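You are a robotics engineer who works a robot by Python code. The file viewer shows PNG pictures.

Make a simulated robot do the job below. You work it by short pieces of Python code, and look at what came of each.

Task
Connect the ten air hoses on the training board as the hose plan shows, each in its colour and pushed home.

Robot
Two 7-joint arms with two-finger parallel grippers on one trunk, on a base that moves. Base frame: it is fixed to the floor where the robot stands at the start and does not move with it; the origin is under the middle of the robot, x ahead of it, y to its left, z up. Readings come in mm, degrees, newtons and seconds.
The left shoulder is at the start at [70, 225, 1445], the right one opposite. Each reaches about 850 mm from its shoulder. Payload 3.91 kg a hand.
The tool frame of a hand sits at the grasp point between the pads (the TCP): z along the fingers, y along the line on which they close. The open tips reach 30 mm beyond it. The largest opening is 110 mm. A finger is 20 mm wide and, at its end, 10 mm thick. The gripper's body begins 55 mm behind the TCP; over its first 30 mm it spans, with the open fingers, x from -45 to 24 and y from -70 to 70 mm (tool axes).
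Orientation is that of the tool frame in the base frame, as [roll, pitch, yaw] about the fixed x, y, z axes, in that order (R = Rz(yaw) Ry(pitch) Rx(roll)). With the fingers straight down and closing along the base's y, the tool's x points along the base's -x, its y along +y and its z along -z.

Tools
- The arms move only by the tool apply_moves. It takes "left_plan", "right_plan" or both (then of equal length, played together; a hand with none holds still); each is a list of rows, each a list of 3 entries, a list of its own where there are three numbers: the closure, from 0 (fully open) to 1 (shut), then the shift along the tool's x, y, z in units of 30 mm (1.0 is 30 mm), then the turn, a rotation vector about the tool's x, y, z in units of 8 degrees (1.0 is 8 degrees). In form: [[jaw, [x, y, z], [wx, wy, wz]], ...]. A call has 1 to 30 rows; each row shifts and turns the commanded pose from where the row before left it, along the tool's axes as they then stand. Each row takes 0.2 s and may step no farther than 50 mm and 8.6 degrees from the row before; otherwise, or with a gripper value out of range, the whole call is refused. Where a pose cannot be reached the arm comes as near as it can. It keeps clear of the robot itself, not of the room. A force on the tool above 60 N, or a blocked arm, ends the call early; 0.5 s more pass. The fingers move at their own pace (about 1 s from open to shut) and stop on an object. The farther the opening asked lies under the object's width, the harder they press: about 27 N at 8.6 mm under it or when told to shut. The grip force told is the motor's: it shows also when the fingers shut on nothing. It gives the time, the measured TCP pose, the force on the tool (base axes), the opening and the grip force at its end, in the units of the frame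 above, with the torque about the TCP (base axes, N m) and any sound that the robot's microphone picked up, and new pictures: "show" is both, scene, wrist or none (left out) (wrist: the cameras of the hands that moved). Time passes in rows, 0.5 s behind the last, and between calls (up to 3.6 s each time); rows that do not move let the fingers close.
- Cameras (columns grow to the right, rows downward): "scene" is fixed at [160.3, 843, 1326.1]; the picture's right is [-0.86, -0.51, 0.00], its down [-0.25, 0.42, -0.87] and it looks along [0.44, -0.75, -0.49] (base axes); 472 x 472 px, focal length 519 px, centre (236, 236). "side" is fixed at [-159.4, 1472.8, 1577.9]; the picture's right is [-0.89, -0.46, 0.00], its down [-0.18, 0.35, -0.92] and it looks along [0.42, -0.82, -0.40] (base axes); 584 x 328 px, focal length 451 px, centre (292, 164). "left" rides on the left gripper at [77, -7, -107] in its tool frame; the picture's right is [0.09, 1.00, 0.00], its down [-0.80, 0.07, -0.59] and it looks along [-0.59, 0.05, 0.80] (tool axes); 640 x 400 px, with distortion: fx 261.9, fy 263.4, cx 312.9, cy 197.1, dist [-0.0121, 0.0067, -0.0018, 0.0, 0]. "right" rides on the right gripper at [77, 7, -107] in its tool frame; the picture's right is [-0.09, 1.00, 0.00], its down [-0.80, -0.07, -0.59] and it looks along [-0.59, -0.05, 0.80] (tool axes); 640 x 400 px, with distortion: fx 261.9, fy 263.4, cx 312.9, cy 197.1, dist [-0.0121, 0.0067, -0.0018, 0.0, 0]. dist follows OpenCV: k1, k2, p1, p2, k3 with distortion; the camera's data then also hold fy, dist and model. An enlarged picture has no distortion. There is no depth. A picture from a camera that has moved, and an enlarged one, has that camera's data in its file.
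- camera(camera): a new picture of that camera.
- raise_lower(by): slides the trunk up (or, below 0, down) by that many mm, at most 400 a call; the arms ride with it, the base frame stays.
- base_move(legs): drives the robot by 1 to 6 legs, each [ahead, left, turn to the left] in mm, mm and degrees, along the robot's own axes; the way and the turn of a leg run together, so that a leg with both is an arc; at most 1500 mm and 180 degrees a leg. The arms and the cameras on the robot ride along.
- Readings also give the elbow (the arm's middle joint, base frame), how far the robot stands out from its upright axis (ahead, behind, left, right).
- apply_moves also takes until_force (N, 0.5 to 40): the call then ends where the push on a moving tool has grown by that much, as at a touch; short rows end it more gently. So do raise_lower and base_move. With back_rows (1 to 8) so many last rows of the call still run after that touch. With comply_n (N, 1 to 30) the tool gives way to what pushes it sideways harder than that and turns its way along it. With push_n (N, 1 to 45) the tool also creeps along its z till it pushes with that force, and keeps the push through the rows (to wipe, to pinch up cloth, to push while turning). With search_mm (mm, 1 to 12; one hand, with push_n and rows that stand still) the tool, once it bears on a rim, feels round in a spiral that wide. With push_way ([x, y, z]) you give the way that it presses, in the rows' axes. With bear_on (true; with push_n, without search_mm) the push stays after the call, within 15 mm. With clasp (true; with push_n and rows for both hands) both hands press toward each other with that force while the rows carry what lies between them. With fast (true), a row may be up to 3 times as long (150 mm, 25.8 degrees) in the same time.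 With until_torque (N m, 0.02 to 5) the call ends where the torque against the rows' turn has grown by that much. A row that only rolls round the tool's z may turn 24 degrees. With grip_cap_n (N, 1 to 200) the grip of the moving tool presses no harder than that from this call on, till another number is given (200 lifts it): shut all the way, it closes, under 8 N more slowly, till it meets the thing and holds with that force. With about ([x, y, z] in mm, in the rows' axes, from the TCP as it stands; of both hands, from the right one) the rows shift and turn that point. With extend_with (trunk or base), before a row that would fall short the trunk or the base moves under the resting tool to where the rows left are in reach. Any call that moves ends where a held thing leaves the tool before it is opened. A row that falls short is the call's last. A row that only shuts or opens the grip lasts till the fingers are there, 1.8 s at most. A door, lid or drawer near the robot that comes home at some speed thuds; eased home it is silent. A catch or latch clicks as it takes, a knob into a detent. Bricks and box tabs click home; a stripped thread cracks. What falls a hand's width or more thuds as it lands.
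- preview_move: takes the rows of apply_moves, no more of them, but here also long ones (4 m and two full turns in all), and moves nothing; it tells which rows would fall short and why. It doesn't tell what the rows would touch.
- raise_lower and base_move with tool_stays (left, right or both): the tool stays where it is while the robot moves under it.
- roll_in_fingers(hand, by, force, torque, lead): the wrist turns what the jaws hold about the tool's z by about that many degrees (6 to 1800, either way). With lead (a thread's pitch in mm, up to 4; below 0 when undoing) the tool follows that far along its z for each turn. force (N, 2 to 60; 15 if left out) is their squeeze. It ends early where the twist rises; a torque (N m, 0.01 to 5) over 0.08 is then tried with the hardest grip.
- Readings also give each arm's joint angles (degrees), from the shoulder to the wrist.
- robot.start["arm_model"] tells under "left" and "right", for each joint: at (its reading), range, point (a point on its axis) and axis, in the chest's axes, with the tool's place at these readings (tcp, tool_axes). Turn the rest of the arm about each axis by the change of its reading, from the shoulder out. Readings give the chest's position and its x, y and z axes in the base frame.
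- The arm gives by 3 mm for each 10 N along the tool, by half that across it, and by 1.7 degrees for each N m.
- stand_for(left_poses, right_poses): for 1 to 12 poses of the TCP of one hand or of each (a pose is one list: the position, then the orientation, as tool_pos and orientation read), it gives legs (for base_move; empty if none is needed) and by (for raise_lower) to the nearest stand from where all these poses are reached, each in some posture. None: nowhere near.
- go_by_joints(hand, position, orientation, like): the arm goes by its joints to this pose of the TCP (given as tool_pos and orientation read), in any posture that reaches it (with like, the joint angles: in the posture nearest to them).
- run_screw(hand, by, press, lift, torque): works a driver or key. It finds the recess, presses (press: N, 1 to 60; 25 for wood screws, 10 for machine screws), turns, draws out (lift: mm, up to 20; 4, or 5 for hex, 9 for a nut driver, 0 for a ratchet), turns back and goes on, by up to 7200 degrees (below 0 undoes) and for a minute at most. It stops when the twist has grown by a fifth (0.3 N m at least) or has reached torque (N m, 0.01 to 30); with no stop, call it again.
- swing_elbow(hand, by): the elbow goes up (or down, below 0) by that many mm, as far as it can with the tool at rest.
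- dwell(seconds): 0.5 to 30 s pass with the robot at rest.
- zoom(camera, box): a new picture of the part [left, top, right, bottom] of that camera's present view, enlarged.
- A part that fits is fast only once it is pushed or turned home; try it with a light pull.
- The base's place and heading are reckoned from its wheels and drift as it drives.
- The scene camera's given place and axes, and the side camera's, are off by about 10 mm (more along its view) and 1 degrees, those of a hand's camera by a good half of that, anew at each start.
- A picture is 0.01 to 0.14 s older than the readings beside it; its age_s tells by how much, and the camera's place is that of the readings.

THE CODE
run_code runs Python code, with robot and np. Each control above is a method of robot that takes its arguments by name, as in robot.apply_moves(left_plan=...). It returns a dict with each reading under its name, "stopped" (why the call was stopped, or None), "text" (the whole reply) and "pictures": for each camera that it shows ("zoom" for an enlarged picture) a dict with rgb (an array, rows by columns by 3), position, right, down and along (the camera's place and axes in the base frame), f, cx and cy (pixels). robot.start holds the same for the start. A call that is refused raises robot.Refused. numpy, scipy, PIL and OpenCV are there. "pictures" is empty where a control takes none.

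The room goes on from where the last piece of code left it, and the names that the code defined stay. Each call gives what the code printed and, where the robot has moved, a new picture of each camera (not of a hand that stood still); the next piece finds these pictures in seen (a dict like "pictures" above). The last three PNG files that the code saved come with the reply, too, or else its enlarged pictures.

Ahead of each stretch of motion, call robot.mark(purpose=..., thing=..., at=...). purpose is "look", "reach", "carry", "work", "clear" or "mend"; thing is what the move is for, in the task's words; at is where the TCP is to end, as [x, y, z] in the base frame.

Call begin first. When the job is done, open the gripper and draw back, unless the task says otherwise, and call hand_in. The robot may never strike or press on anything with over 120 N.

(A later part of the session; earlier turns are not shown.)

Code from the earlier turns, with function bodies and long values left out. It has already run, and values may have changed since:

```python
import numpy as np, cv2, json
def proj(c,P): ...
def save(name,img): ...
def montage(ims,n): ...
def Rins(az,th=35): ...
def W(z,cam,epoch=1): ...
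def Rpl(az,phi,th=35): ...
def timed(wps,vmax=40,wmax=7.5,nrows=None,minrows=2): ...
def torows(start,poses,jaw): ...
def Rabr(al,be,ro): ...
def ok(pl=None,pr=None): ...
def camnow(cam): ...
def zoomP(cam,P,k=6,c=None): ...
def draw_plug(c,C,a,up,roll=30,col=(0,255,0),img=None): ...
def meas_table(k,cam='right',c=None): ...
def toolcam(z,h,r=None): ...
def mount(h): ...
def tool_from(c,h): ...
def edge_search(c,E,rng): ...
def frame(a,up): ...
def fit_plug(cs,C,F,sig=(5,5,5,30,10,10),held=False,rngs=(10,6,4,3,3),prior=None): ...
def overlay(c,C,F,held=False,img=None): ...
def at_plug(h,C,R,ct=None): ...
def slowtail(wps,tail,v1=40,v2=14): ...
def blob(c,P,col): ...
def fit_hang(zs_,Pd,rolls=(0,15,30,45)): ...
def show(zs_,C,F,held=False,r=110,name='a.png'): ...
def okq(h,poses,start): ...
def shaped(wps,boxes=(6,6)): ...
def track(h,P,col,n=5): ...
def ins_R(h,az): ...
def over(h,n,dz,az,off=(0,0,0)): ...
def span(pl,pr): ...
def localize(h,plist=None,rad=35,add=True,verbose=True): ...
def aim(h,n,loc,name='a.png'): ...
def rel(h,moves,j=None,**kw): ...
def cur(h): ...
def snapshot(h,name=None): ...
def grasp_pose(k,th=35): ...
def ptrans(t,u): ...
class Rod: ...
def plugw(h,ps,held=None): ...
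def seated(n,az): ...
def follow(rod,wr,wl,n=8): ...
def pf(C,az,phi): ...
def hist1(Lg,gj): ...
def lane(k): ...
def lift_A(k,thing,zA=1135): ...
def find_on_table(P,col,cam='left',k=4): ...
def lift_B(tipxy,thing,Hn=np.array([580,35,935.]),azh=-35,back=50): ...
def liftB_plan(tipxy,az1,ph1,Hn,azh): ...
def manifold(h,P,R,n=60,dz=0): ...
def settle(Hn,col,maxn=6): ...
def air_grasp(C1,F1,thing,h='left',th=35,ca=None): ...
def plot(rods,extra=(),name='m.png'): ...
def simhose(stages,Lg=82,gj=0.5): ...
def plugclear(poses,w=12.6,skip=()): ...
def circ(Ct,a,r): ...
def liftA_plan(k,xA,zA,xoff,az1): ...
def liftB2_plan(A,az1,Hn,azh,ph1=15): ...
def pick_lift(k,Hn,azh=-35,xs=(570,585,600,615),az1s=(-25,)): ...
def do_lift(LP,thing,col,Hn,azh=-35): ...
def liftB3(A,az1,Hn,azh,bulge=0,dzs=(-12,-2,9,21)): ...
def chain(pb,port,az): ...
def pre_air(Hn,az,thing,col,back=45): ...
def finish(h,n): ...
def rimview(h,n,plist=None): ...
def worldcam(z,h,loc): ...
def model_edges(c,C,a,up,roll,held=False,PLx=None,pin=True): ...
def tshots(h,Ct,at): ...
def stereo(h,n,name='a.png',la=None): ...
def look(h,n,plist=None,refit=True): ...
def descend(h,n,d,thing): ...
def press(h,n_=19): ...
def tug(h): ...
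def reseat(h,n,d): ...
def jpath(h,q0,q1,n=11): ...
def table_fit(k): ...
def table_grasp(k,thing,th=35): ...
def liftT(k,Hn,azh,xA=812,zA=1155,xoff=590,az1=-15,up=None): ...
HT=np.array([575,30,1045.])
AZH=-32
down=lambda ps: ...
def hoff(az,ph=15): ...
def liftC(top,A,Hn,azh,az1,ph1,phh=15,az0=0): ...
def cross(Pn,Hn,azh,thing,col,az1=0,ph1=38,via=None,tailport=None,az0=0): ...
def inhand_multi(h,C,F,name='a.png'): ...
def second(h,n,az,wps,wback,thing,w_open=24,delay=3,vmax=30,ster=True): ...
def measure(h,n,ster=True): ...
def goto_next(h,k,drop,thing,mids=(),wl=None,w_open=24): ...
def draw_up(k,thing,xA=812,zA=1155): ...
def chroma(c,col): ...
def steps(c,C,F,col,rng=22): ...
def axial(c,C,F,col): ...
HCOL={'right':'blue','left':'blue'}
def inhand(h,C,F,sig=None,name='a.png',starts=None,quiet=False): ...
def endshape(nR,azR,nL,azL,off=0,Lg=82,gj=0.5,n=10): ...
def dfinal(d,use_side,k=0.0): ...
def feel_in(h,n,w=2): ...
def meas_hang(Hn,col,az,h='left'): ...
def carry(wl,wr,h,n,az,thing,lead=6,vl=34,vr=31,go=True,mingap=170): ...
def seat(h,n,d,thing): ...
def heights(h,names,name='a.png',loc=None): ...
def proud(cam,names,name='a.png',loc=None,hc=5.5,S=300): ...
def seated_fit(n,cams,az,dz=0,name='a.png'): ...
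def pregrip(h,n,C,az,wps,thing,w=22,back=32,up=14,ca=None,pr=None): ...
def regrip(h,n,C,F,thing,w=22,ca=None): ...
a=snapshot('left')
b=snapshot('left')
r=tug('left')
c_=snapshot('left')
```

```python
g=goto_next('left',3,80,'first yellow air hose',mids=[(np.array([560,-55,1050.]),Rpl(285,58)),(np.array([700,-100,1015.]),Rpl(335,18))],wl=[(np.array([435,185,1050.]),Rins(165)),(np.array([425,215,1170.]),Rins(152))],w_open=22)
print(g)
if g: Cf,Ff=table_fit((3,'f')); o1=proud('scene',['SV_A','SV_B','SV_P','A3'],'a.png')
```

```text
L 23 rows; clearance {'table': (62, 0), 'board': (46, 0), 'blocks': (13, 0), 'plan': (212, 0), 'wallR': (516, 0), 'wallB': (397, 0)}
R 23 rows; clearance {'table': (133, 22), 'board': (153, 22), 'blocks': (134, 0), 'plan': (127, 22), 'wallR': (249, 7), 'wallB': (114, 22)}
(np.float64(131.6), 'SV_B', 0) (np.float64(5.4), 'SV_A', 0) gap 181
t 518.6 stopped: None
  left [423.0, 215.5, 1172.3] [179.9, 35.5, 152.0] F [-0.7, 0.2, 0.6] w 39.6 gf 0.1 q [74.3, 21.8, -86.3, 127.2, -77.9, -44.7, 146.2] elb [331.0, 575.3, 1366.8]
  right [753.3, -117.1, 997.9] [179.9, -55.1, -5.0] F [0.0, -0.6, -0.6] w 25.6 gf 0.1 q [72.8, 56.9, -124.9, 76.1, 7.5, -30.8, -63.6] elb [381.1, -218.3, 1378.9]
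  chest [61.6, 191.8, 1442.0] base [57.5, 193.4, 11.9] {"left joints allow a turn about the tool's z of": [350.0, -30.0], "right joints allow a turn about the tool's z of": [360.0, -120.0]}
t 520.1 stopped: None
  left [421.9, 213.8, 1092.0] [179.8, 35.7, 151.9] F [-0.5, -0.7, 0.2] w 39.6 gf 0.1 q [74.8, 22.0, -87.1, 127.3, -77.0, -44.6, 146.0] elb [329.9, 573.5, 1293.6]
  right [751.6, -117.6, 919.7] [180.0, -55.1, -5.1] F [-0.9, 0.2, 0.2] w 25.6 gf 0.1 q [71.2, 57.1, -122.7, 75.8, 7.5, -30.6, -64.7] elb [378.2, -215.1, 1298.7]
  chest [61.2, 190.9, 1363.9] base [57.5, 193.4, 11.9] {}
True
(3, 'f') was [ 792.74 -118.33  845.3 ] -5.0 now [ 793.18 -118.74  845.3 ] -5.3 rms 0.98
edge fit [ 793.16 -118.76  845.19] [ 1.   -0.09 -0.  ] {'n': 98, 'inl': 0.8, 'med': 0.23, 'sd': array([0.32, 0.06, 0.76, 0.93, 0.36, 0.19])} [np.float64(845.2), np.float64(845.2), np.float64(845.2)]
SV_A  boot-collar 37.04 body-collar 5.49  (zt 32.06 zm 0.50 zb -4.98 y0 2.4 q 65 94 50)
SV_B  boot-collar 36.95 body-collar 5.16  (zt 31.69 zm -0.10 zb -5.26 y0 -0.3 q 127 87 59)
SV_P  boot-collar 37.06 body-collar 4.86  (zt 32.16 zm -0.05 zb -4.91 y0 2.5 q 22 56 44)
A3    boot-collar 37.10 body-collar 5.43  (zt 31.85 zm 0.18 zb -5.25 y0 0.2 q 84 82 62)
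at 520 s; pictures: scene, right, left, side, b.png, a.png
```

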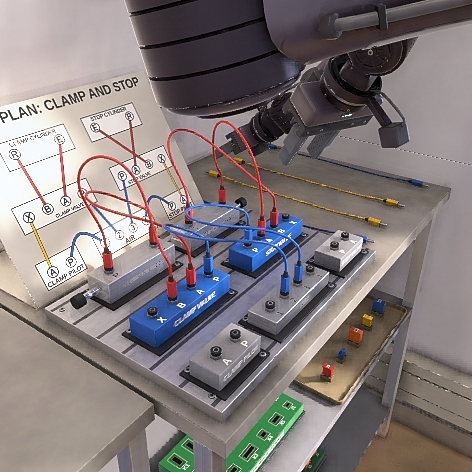

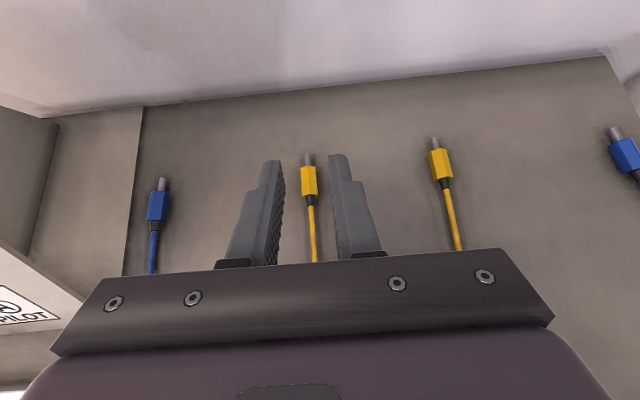

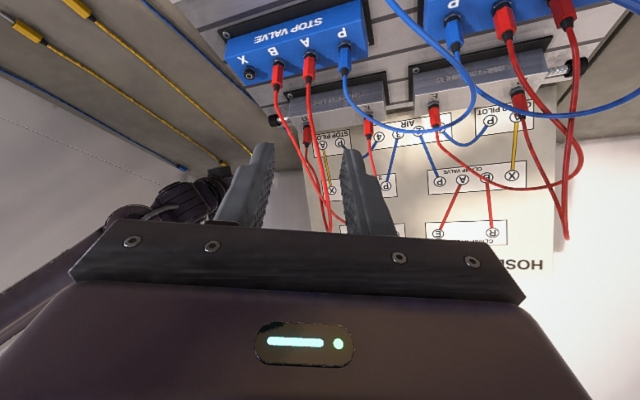

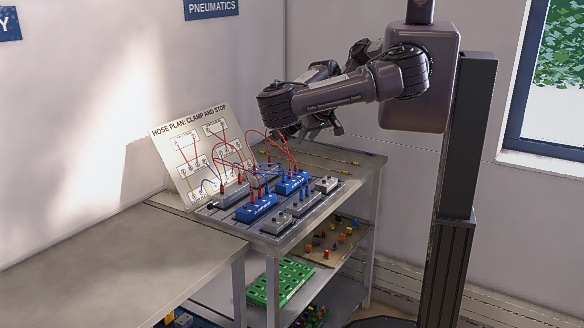

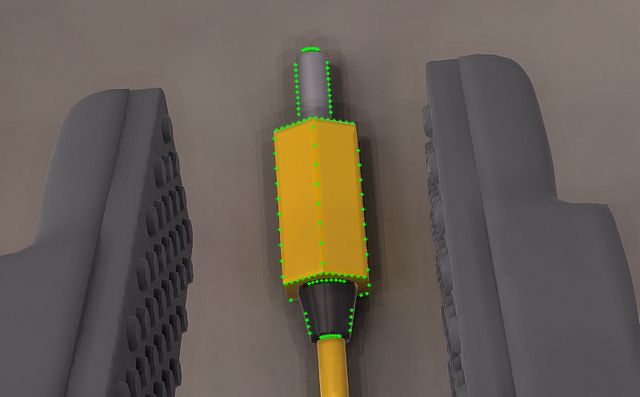

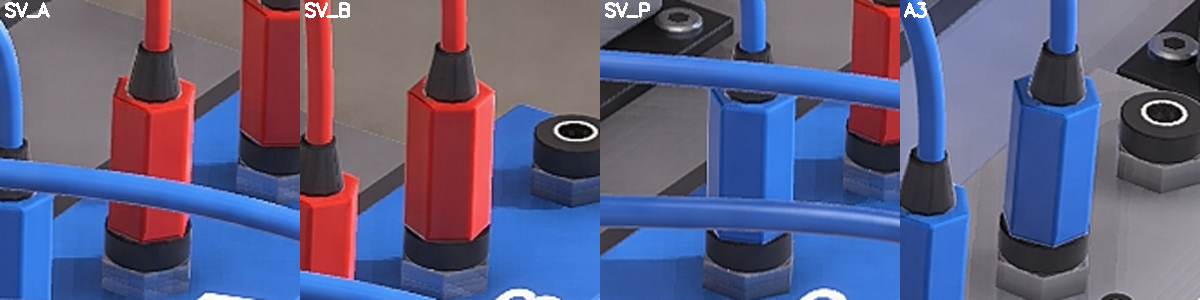

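```python
HCOL.update(right='yellow',left='yellow')
table_grasp((3,'f'),'first yellow air hose')
```

```text
(3, 'f') was [ 793.16 -118.76  845.19] -5.1 now [ 793.13 -118.73  845.3 ] -5.3 rms 0.69
edge fit [ 793.18 -118.76  845.16] [ 1.   -0.09 -0.  ] {'n': 98, 'inl': 0.8, 'med': 0.22, 'sd': array([0.32, 0.06, 0.76, 0.92, 0.36, 0.19])} [np.float64(845.2), np.float64(845.2), np.float64(845.2)]
height 845.5239139198351 845.6905440478929
 7 rows; clearance {'table': (2, 6), 'board': (71, 6), 'blocks': (128, 2), 'plan': (88, 6), 'wallR': (254, 0), 'wallB': (92, 4)}
t 522.5 stopped: None
  left [422.3, 213.9, 1091.5] [179.8, 35.5, 151.9] F [0.0, -0.8, -0.3] w 39.6 gf 0.0 q [74.8, 22.0, -87.1, 127.2, -76.9, -44.6, 146.0] elb [329.9, 578.0, 1289.3]
  right [776.0, -115.7, 865.7] [179.7, -55.1, -4.7] F [-0.1, 0.2, 0.2] w 12.4 gf 27.1 q [62.5, 46.0, -121.2, 57.3, 9.7, -25.1, -60.2] elb [399.4, -174.4, 1255.2]
  chest [61.5, 191.2, 1363.9] base [57.5, 193.4, 11.9] {"right joints allow a turn about the tool's z of": [360.0, -130.0]}
right in hand [-7.18 -0.01 26.67] angle 34.9 side -0.6 tip [ 7.7  -0.3  47.99] contrast [118, 53] corner h -4.2
world [ 794.   -117.63  844.98] corner h -4.2 a 1.1
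at 522 s; pictures: scene, right, side, b.png, a.png
```

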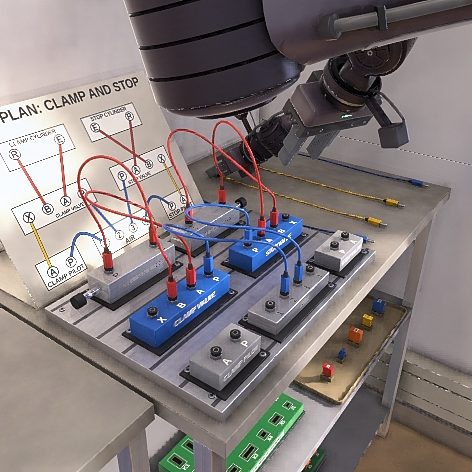

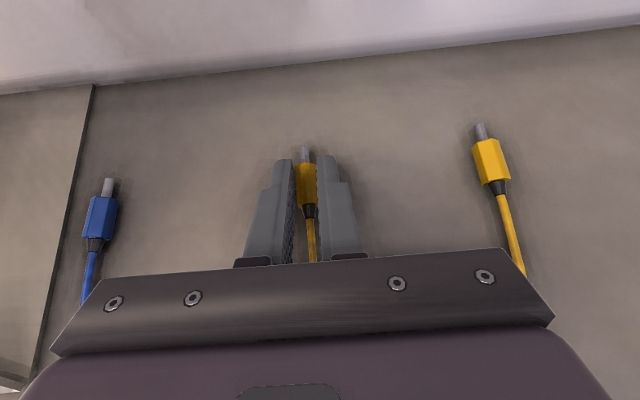

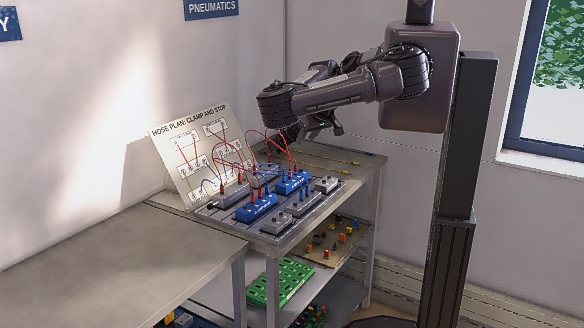

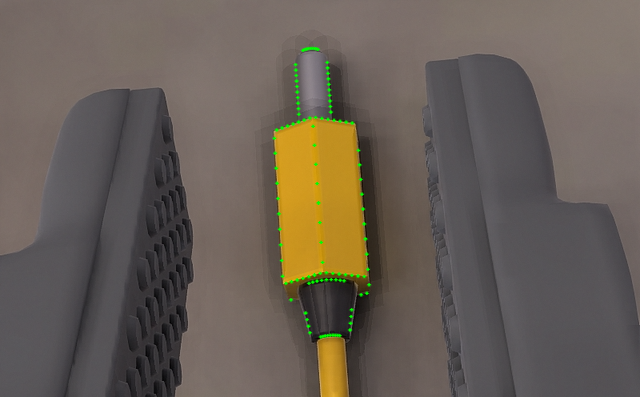

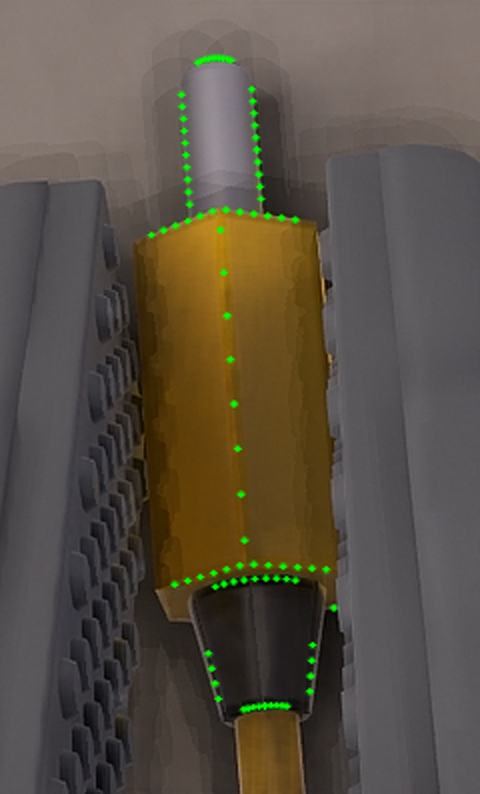

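```python
Pn=draw_up(3,'first yellow air hose')
```

```text
9 rows; clearance {'table': (14, 0), 'board': (74, 0), 'blocks': (128, 0), 'plan': (87, 0), 'wallR': (256, 8), 'wallB': (72, 8)}
t 526.3 stopped: None
  left [423.6, 215.0, 1172.6] [179.9, 35.5, 152.0] F [0.7, 0.1, -0.6] w 39.6 gf 0.1 q [75.1, 21.8, -86.5, 127.3, -77.9, -44.0, 146.7] elb [330.1, 575.2, 1366.9]
  right [795.3, -121.4, 1175.2] [-179.5, -51.8, -5.4] F [-0.5, -1.0, -1.1] w 12.4 gf 27.1 q [94.3, 68.1, -113.3, 87.6, -25.4, -26.0, -63.6] elb [352.1, -251.5, 1443.5]
  chest [61.8, 191.3, 1439.7] base [57.5, 193.4, 11.9] {}
plug at [ 629.61 -111.47  848.  ]
at 526 s; pictures: scene, right, left, side, a.png
```

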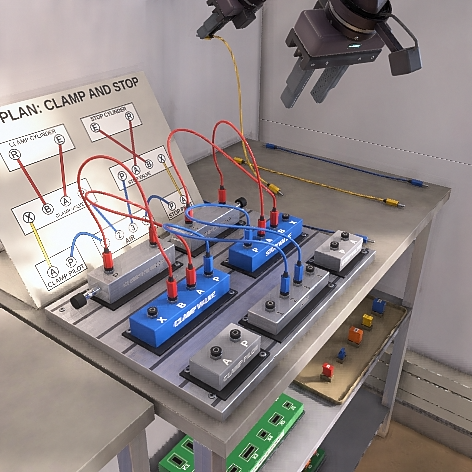

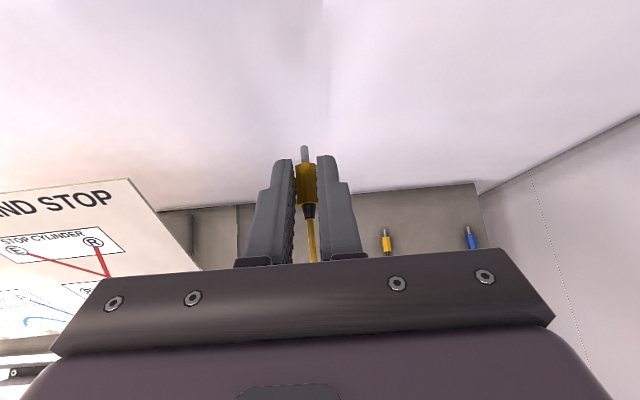

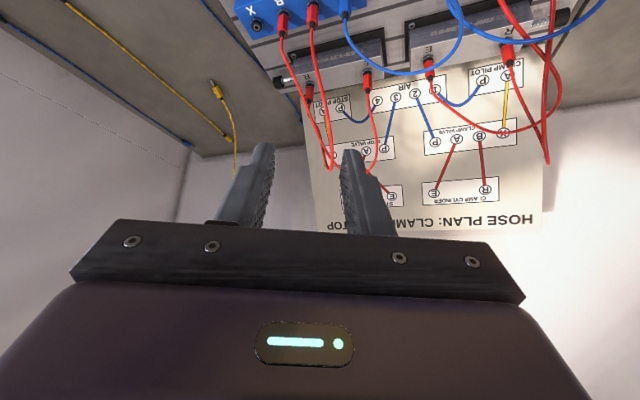

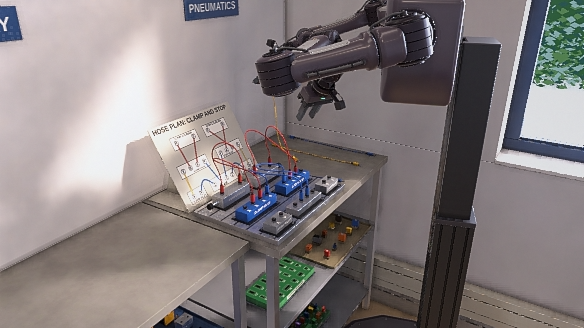

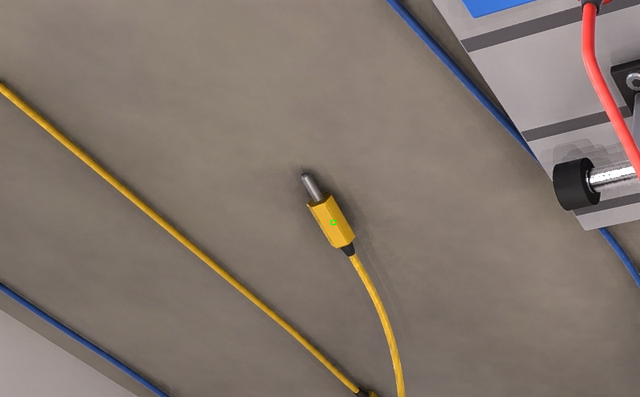

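```python
HG=cross(Pn,HT,AZH,'first yellow air hose','yellow',az1=0,ph1=38,tailport=('SC_R',255),az0=-5.4); print(HG)
if HG: zs=zoomP('scene',HG[0],k=6); print(blob(zs,HG[0],'yellow'),proj(zs,HG[0]))
```

```text
R 22 rows; clearance {'table': (311, 0), 'board': (335, 2), 'blocks': (321, 0), 'plan': (148, 0), 'wallR': (248, 5), 'wallB': (81, 0)}
L 22 rows; clearance {'table': (199, 21), 'board': (183, 21), 'blocks': (150, 21), 'plan': (252, 21), 'wallR': (422, 21), 'wallB': (362, 21)}
chain: every row is in reach
t 531.8 stopped: None
  left [517.2, 65.3, 1068.5] [-180.0, 34.8, 147.8] F [0.6, -0.3, 0.6] w 39.6 gf 0.1 q [70.4, -5.0, -99.6, 82.9, -47.5, -39.7, 117.7] elb [360.6, 439.5, 1339.9]
  right [620.4, 3.1, 1432.1] [179.6, -40.2, -31.6] F [-0.2, 0.4, -0.7] w 12.4 gf 27.7 q [155.1, 35.0, -133.5, 111.0, -84.9, 7.2, 10.7] elb [319.4, -145.2, 1668.8]
  chest [61.5, 192.9, 1443.5] base [57.5, 193.4, 11.9] {"left joints allow a turn about the tool's z of": [100.0, -140.0], "right joints allow a turn about the tool's z of": [160.0, -180.0]}
track (mm) [[5.1, 6.7], [-5.8, -10.1], [10.1, 13.9], [-9.4, -10.5]]
track (mm) [[-0.0, 0.0], [-0.0, -0.0], [0.0, -0.0], [0.0, 0.0]]
hang [ 577.76   27.53 1050.48] [ 0.01  0.01 -1.  ] edge az 152.2 {'n': 110, 'inl': 0.83, 'med': 0.19, 'sd': array([0.05, 0.06, 0.09, 0.82, 0.25, 0.2 ])} [130, 121]
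(array([ 577.76,   27.53, 1050.48]), array([[ 0.01, -0.47, -0.88],
       [ 0.01, -0.88,  0.47],
       [-1.  , -0.02,  0.  ]]))
[234.49 241.02] [236.   236.19]
at 566 s; pictures: scene, right, left, side, b.png
```

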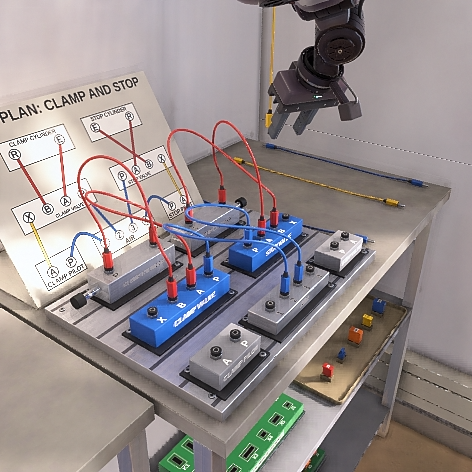

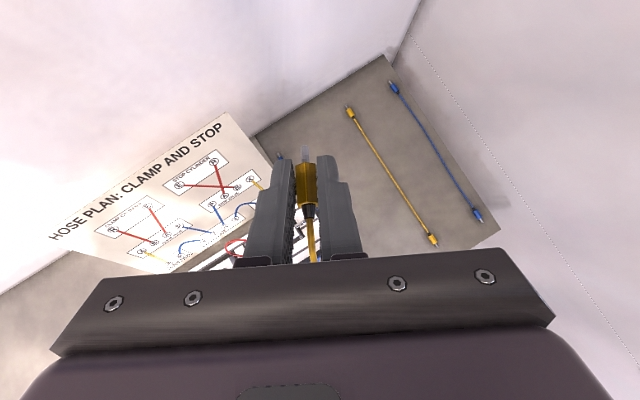

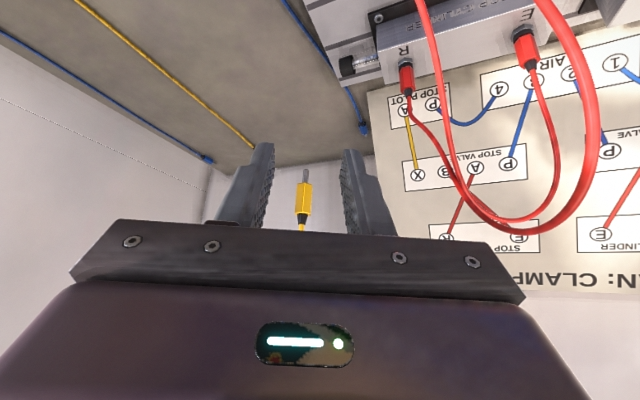

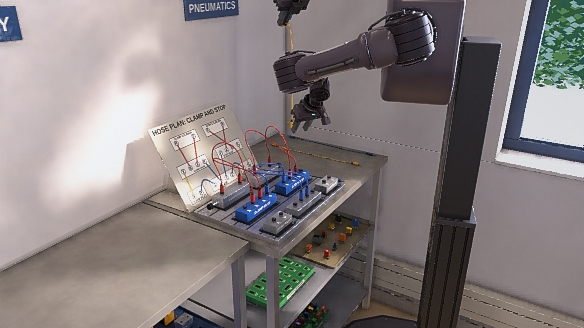

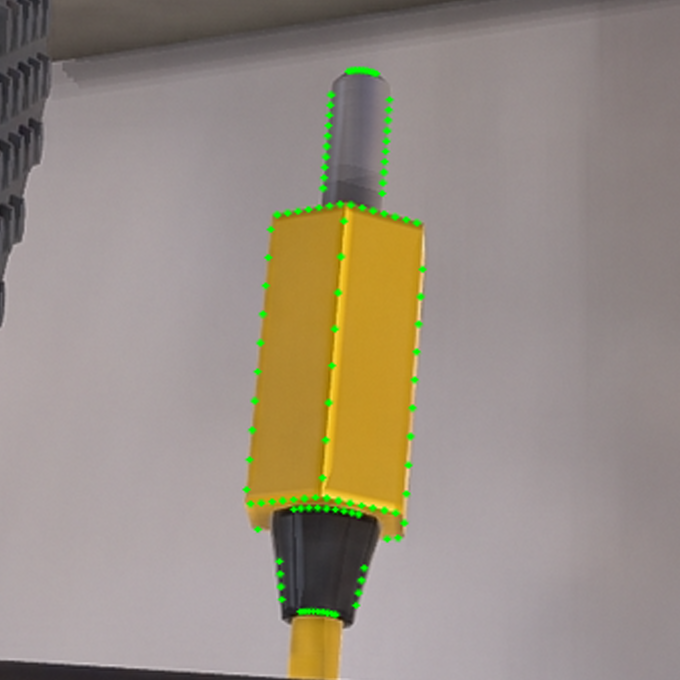

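```python
air_grasp(*HG,'first yellow air hose, second plug')
z=robot.zoom(camera='scene',box=[50,130,310,390])['pictures']['zoom']; zz=W(z,'scene'); im=cv2.resize(zz['rgb'],None,fx=2,fy=2,interpolation=cv2.INTER_CUBIC); save('b.png',im)
z2=W(robot.zoom(camera='side',box=[200,120,330,230])['pictures']['zoom'],'side'); print(z2['rgb'].shape); save('m.png',cv2.resize(z2['rgb'],None,fx=2,fy=2,interpolation=cv2.INTER_CUBIC))
```

```text
6 rows; clearance {'table': (199, 0), 'board': (183, 0), 'blocks': (150, 3), 'plan': (211, 4), 'wallR': (393, 5), 'wallB': (315, 5)}
t 567.4 stopped: None
  left [563.2, 33.9, 1069.0] [-179.8, 35.1, 152.0] F [-0.2, -0.2, 0.2] w 12.6 gf 27.4 q [70.5, -14.0, -98.7, 67.2, -46.4, -36.2, 116.5] elb [360.2, 395.0, 1344.7]
  right [620.3, 2.9, 1431.7] [179.6, -40.2, -31.7] F [-0.3, -0.2, -1.5] w 12.4 gf 27.0 q [155.8, 34.4, -134.5, 111.2, -84.0, 7.7, 10.9] elb [313.8, -145.0, 1671.7]
  chest [61.4, 192.4, 1443.8] base [57.5, 193.4, 11.9] {"left joints allow a turn about the tool's z of": [60.0, -110.0]}
expected in tool [-2.92  1.13 24.69] [0.58 0.02 0.82]
left in hand [-3.83 -0.03 25.36] angle 35.2 side -0.4 tip [11.16 -0.21 46.6 ] contrast [105, 43] corner h -7.7
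(328, 584, 3)
at 567 s; pictures: scene, left, side, a.png, b.png, m.png
```

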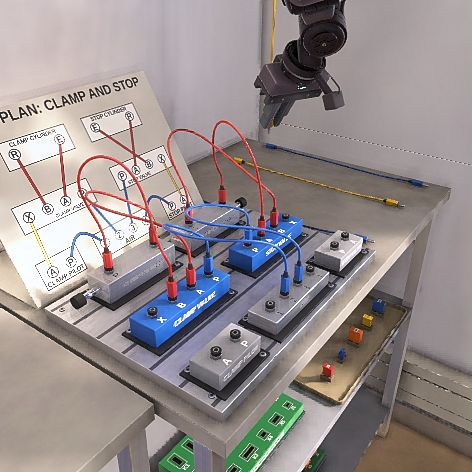

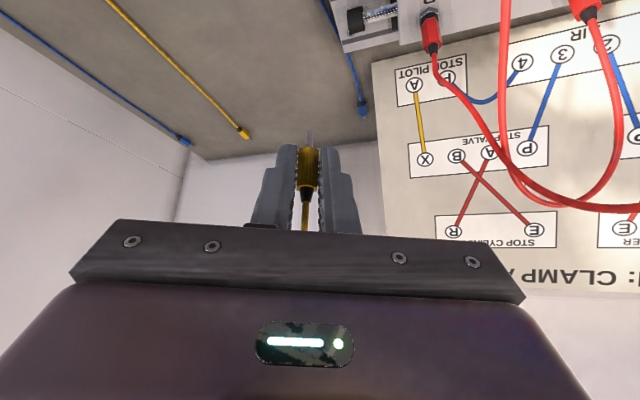

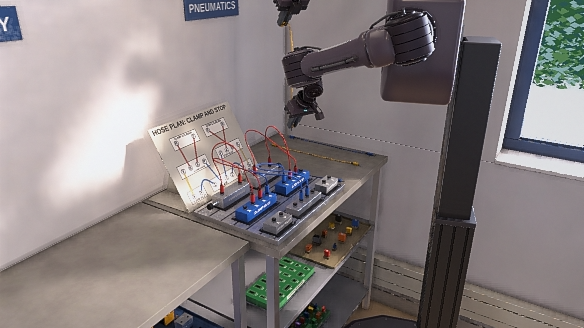

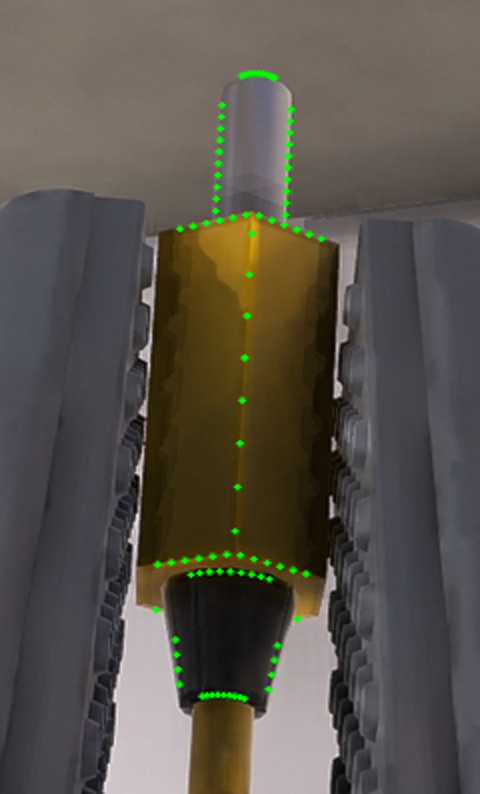

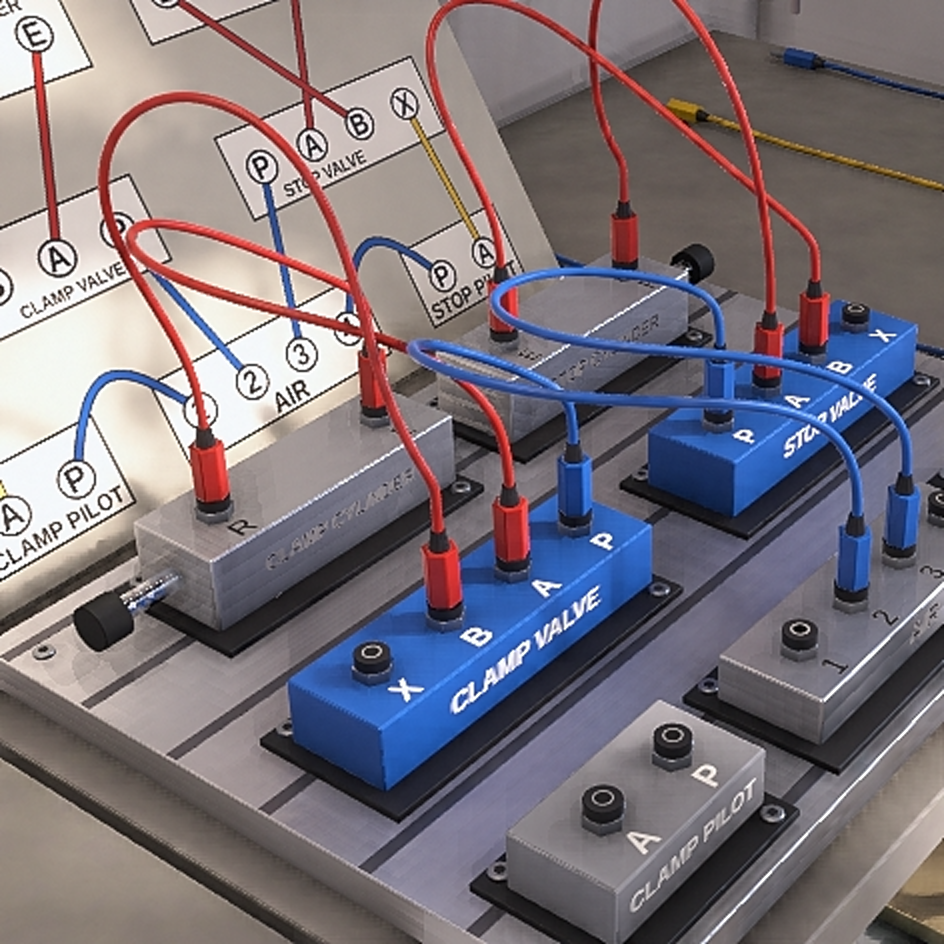

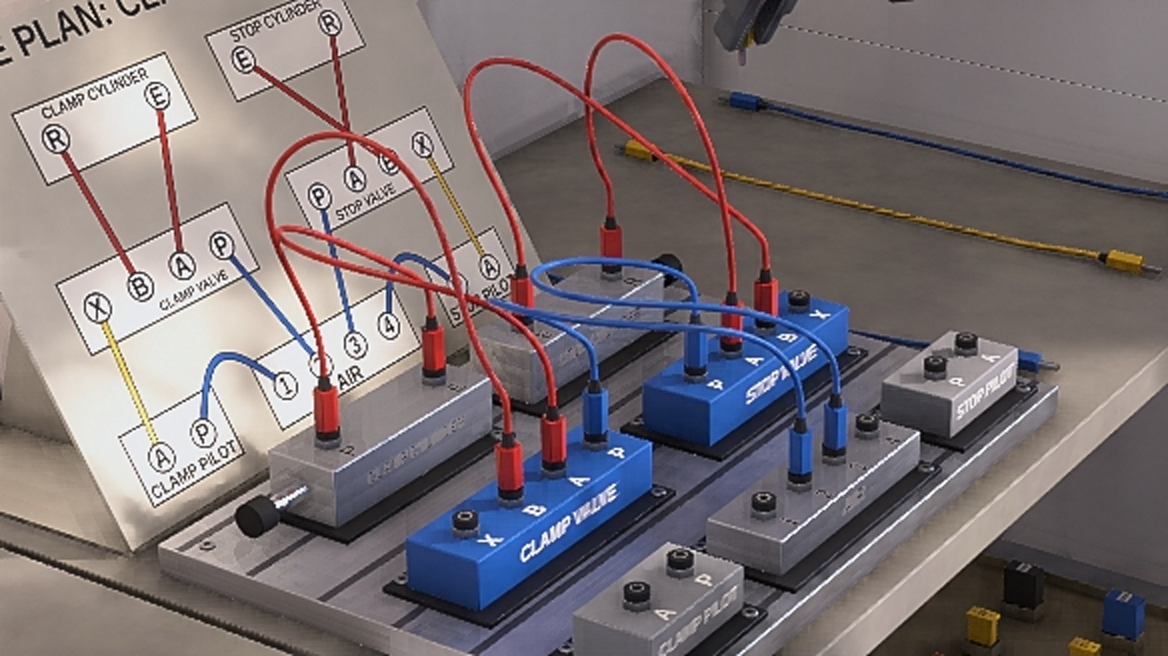

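```python
L0,R0=cur('left'),cur('right'); azL=128
wl=[L0,at_plug('left',[470,130,1082],Rins(155)),at_plug('left',[445,310,1090],Rins(145)),over('left','CV_X',135,130,off=(-48,36,0)),over('left','CV_X',55,azL,off=(-12,15,0)),over('left','CV_X',13,azL)]
wr=[R0,at_plug('right',[530,70,1320],Rpl(295,45)),at_plug('right',[450,210,1220],Rins(250)),at_plug('right',[410,320,1085],Rins(222))]
pl,pr=carry(wl,wr,'left','CV_X',azL,'',go=False,vr=32)
for az in(195,205,215,225):
    t=okq('right',pr[1::2]+[pr[-1]]+timed([pr[-1],over('right','CP_A',90,az),over('right','CP_A',-25,az)],vmax=45,wmax=8),R0)[1]; print(az,t[:230])
```

```text
L 23 rows; clearance {'table': (89, 22), 'board': (73, 22), 'blocks': (39, 22), 'plan': (216, 22), 'wallR': (397, 0), 'wallB': (326, 0)}
R 23 rows; clearance {'table': (233, 22), 'board': (217, 22), 'blocks': (192, 22), 'plan': (375, 3), 'wallR': (381, 0), 'wallB': (260, 0)}
span [336, 321, 303, 287, 272, 260, 250, 244, 242, 242, 245, 249, 253, 257, 259, 260, 261, 253, 241, 231, 224, 221, 219]
(np.float64(21.3), 'CV_B', 22) (np.float64(145.5), 'A2', 22) (np.float64(15.5), 'CV_B', 0) gap 236
True
195 right hand would fall short: row 5, 6, 7, 8, 9, 10, 11, 12, 13, 14, 15, 16, 17, 18, 19, 20, 21 (row 5: the arm would meet the other arm; short by 19.0 mm and 7.0 degrees; another posture of the arm reaches the last pose; with exte
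205 right hand would fall short: row 5, 6, 7, 8, 9, 10, 11, 12, 13, 14, 15, 16, 17, 18, 19, 20, 21 (row 5: the arm would meet the other arm; short by 19.0 mm and 7.0 degrees; another posture of the arm reaches the last pose; with exte
215 right hand would fall short: row 5, 6, 7, 8, 9, 10, 11, 12, 13, 14, 15, 16, 17, 18, 19, 20 (row 5: the arm would meet the other arm; short by 19.0 mm and 7.0 degrees; another posture of the arm reaches the last pose; with extend_w
225 right hand would fall short: row 5, 6, 7, 8, 9, 10, 11, 12, 13, 14, 15, 16, 17, 18, 19, 20 (row 5: the arm would meet the other arm; short by 19.0 mm and 7.0 degrees; another posture of the arm reaches the last pose; with extend_w
at 567 s; pictures: scene, side
```

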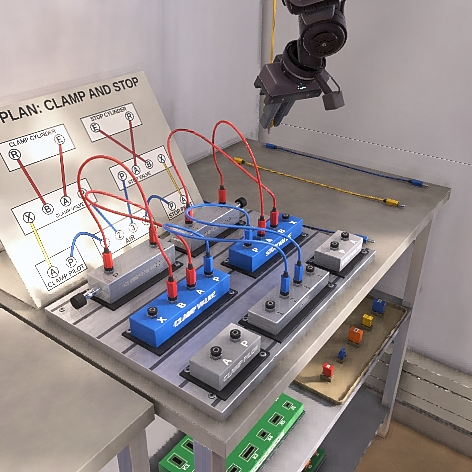

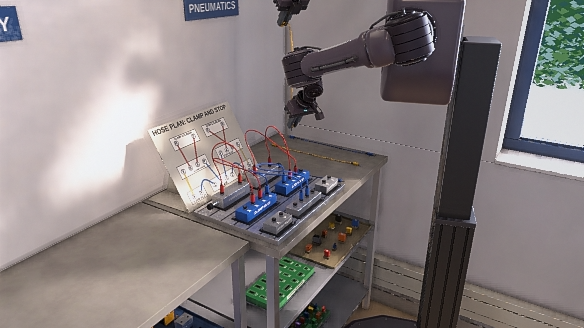

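```python
def chain2(wl,wr,L0=None,R0=None):
    kw={'left_plan':torows(L0 or cur('left'),wl,.5),'right_plan':torows(R0 or cur('right'),wr,.5)}
    return robot.preview_move(**kw)['text']
for az in(195,205,215,225):
    tr=timed([pr[-1],over('right','CP_A',90,az),over('right','CP_A',-25,az)],vmax=45,wmax=8); tl=timed([pl[-1],(np.array([480,540,1020.]),Rins(120)),(np.array([470,660,1030.]),Rins(110))],nrows=len(tr),vmax=70)
    print(az,len(tr),len(tl),chain2(pl[1::2]+[pl[-1]]+tl,pr[1::2]+[pr[-1]]+tr)[:300])
```

```text
195 9 9 every row is in reach
205 9 9 every row is in reach
215 8 8 every row is in reach
225 8 8 every row is in reach
at 567 s; pictures: scene, side
```

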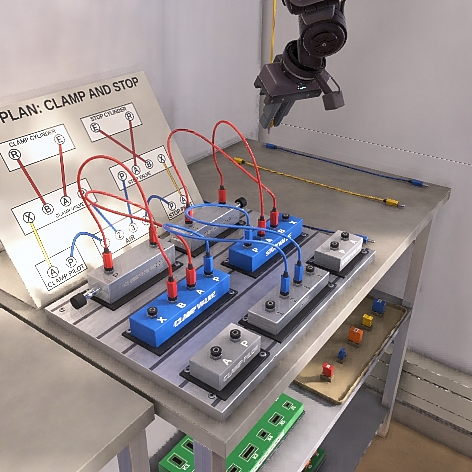

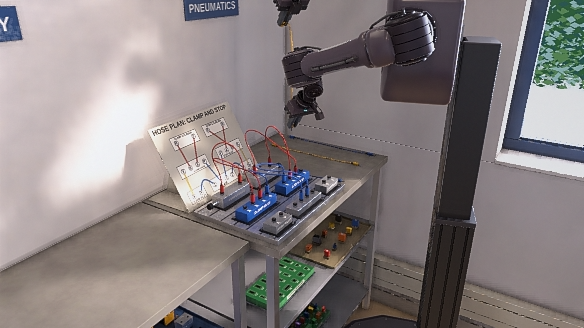

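```python
d=carry(wl,wr,'left','CV_X',azL,'first yellow air hose to clamp valve X',vr=32)
```

```text
L 23 rows; clearance {'table': (89, 22), 'board': (73, 22), 'blocks': (39, 22), 'plan': (216, 22), 'wallR': (397, 0), 'wallB': (326, 0)}
R 23 rows; clearance {'table': (233, 22), 'board': (217, 22), 'blocks': (192, 22), 'plan': (375, 3), 'wallR': (381, 0), 'wallB': (260, 0)}
span [336, 321, 303, 287, 272, 260, 250, 244, 242, 242, 245, 249, 253, 257, 259, 260, 261, 253, 241, 231, 224, 221, 219]
(np.float64(21.3), 'CV_B', 22) (np.float64(145.5), 'A2', 22) (np.float64(15.5), 'CV_B', 0) gap 236
True
t 573.3 stopped: None
  left [522.8, 440.5, 960.7] [179.3, 35.2, 128.1] F [-1.0, 0.3, -0.5] w 12.6 gf 27.1 q [64.9, 48.3, -106.3, 87.4, -22.4, 1.7, 59.4] elb [222.2, 674.0, 1348.3]
  right [395.3, 308.0, 1101.8] [179.8, 34.9, -138.1] F [0.2, 0.3, -0.5] w 12.4 gf 27.2 q [89.4, 12.5, -114.2, 123.4, -59.5, -47.7, 162.9] elb [469.1, 1.7, 1432.5]
  chest [60.6, 196.3, 1443.2] base [57.5, 193.4, 11.9] {"left joints allow a turn about the tool's z of": [250.0, -190.0], "right joints allow a turn about the tool's z of": [190.0, -160.0]}
left in hand [-3.62 -0.05 25.21] angle 35.2 side -0.2 tip [11.36 -0.15 46.46] contrast [104, 49] corner h -8.0
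loc left ['CV_X', 'SV_X', 'CP_P', 'A1'] corr [-1.01  0.54 -0.72 -0.07  0.1  -0.06] res [0.4 0.2 0.5 0.5] sd [0.16 0.2  0.22]
tip->port (base) [  3.68  -1.74 -14.51] plug axis [ 0.  0. -1.]
loc right ['CP_P', 'CP_A'] corr [-0.9  -0.37 -0.46 -0.05  0.08  0.06] res [0.2 0.2] sd [0.88 0.82 1.03]
side view shift (np.int64(12), np.float64(0.7806354726040512), np.float64(-0.13279552332240666)) along [-0.64  0.77  0.  ]
at 573 s; pictures: scene, right, left, side, b.png, a.png
```

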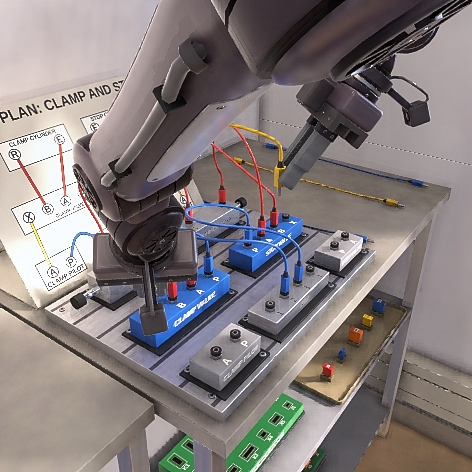

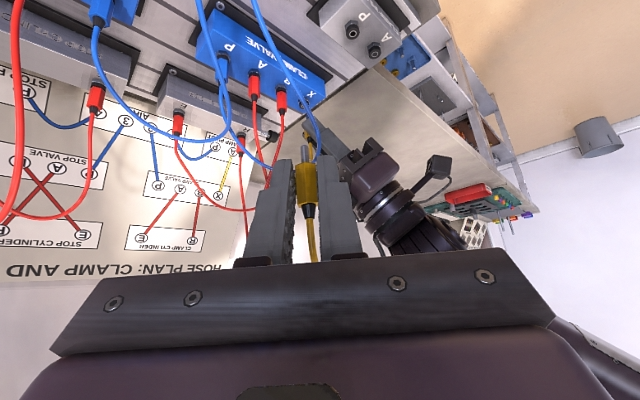

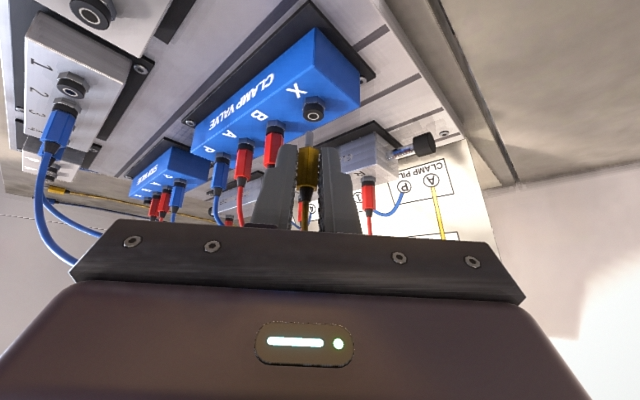

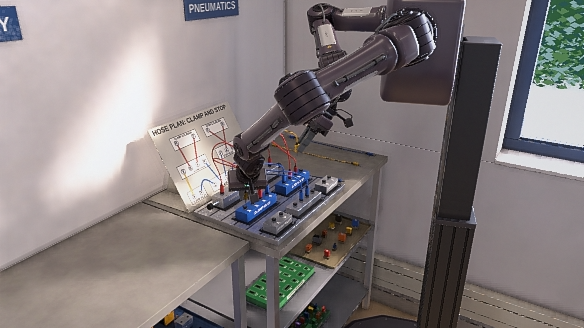

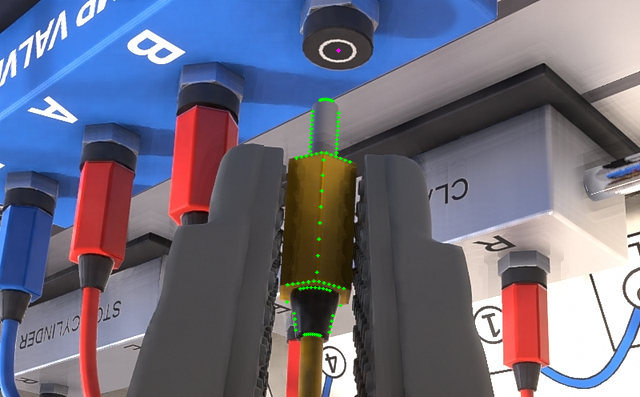

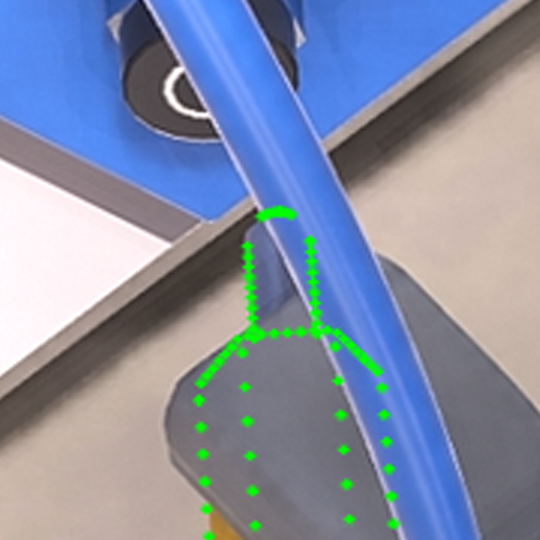

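```python
dd=dfinal(d,False,0.5); h='left'; n='CV_X'
dep=descend(h,n,dd,'first yellow air hose into clamp valve X'); ims=[snapshot(h)]
if dep>6:
    r=rel(h,[[0,0,0]]*4,push_n=9,push_way=[0,0,-1]); ims.append(snapshot(h))
save('a.png',montage(ims,len(ims)))
```

```text
t 575.0 stop stopped in row 6 ( depth ~1.0 F [0.0, -0.3, -0.8]
at 575 s; pictures: scene, left, side, a.png
```

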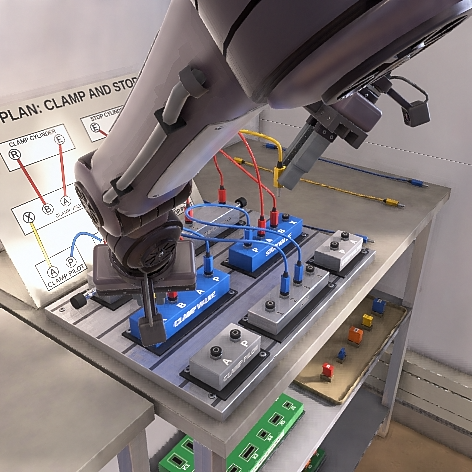

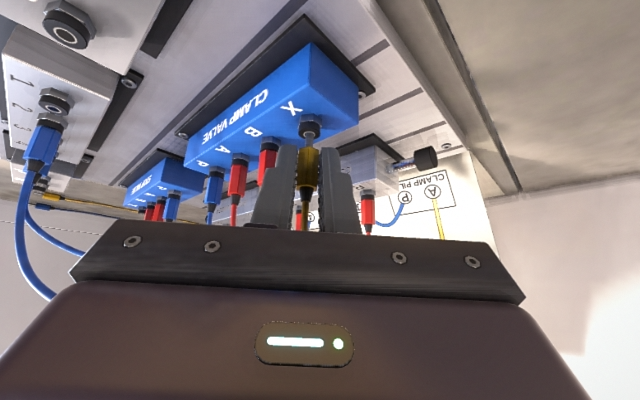

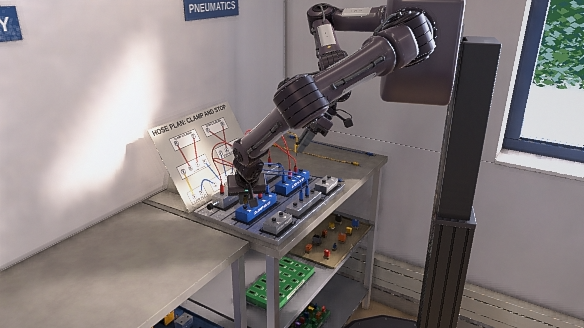

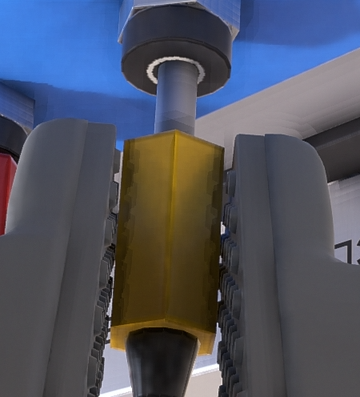

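```python
r=rel(h,[[0,0,0]]*3,push_n=10,push_way=[0,0,-1],search_mm=1.5); ims.append(snapshot(h)); save('a.png',montage(ims,len(ims)))
```

```text
t 592.0 stop: None | moved [  0.26  -0.06 -11.29] turn [-1.29 -0.33 -0.26] F [0.1, 2.8, 8.1] T [-0.02, -0.1, 0.06] w 12.6 {'left_mean force': [-1.94, 1.17, 7.43], 'right_mean force': [0.06, 0.0, -0.19], 'the left tool went since the first touch': [-0.2, 0.8, -7.5]}
at 592 s; pictures: scene, left, side, a.png
```

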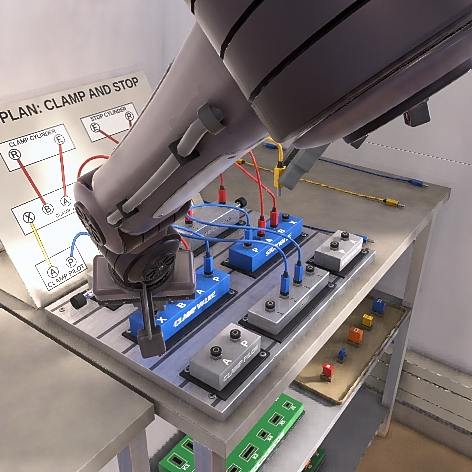

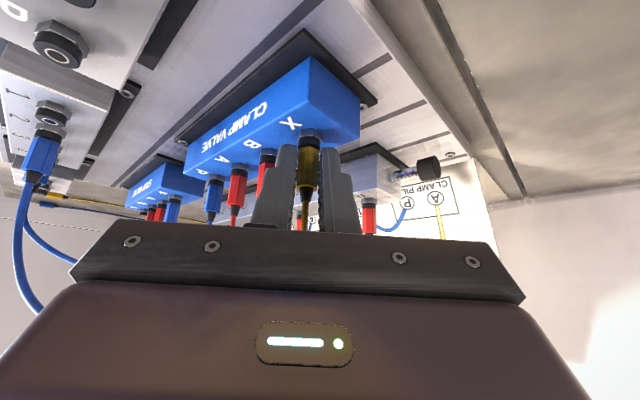

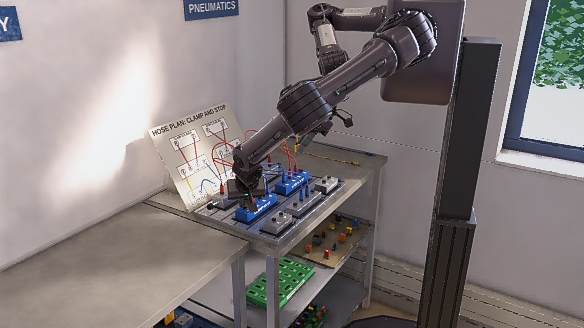

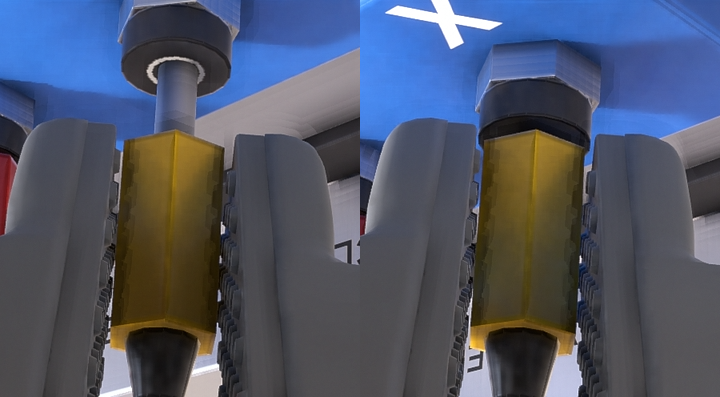

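```python
for i in range(3):
    r=rel(h,[[0,0,-1.1],[0,0,-1.1]]); ims.append(snapshot(h))
    if r.get('heard'): break
save('a.png',montage([im[20:200] for im in ims[1:]],len(ims)-1))
```

```text
t 592.6 stop: None | moved [-0.3  -0.05  0.01] turn [ 0.21 -0.15 -0.38] F [0.3, 3.0, 9.2] T [0.04, -0.09, 0.01] w 12.6 {}
t 593.2 stop: None | moved [-0.1   0.23 -1.66] turn [ 0.04  0.15 -0.02] F [-1.2, 4.9, 13.1] T [-0.01, -0.05, 0.02] w 12.6 {'heard': 'snap'}
at 593 s; pictures: scene, side, a.png
```

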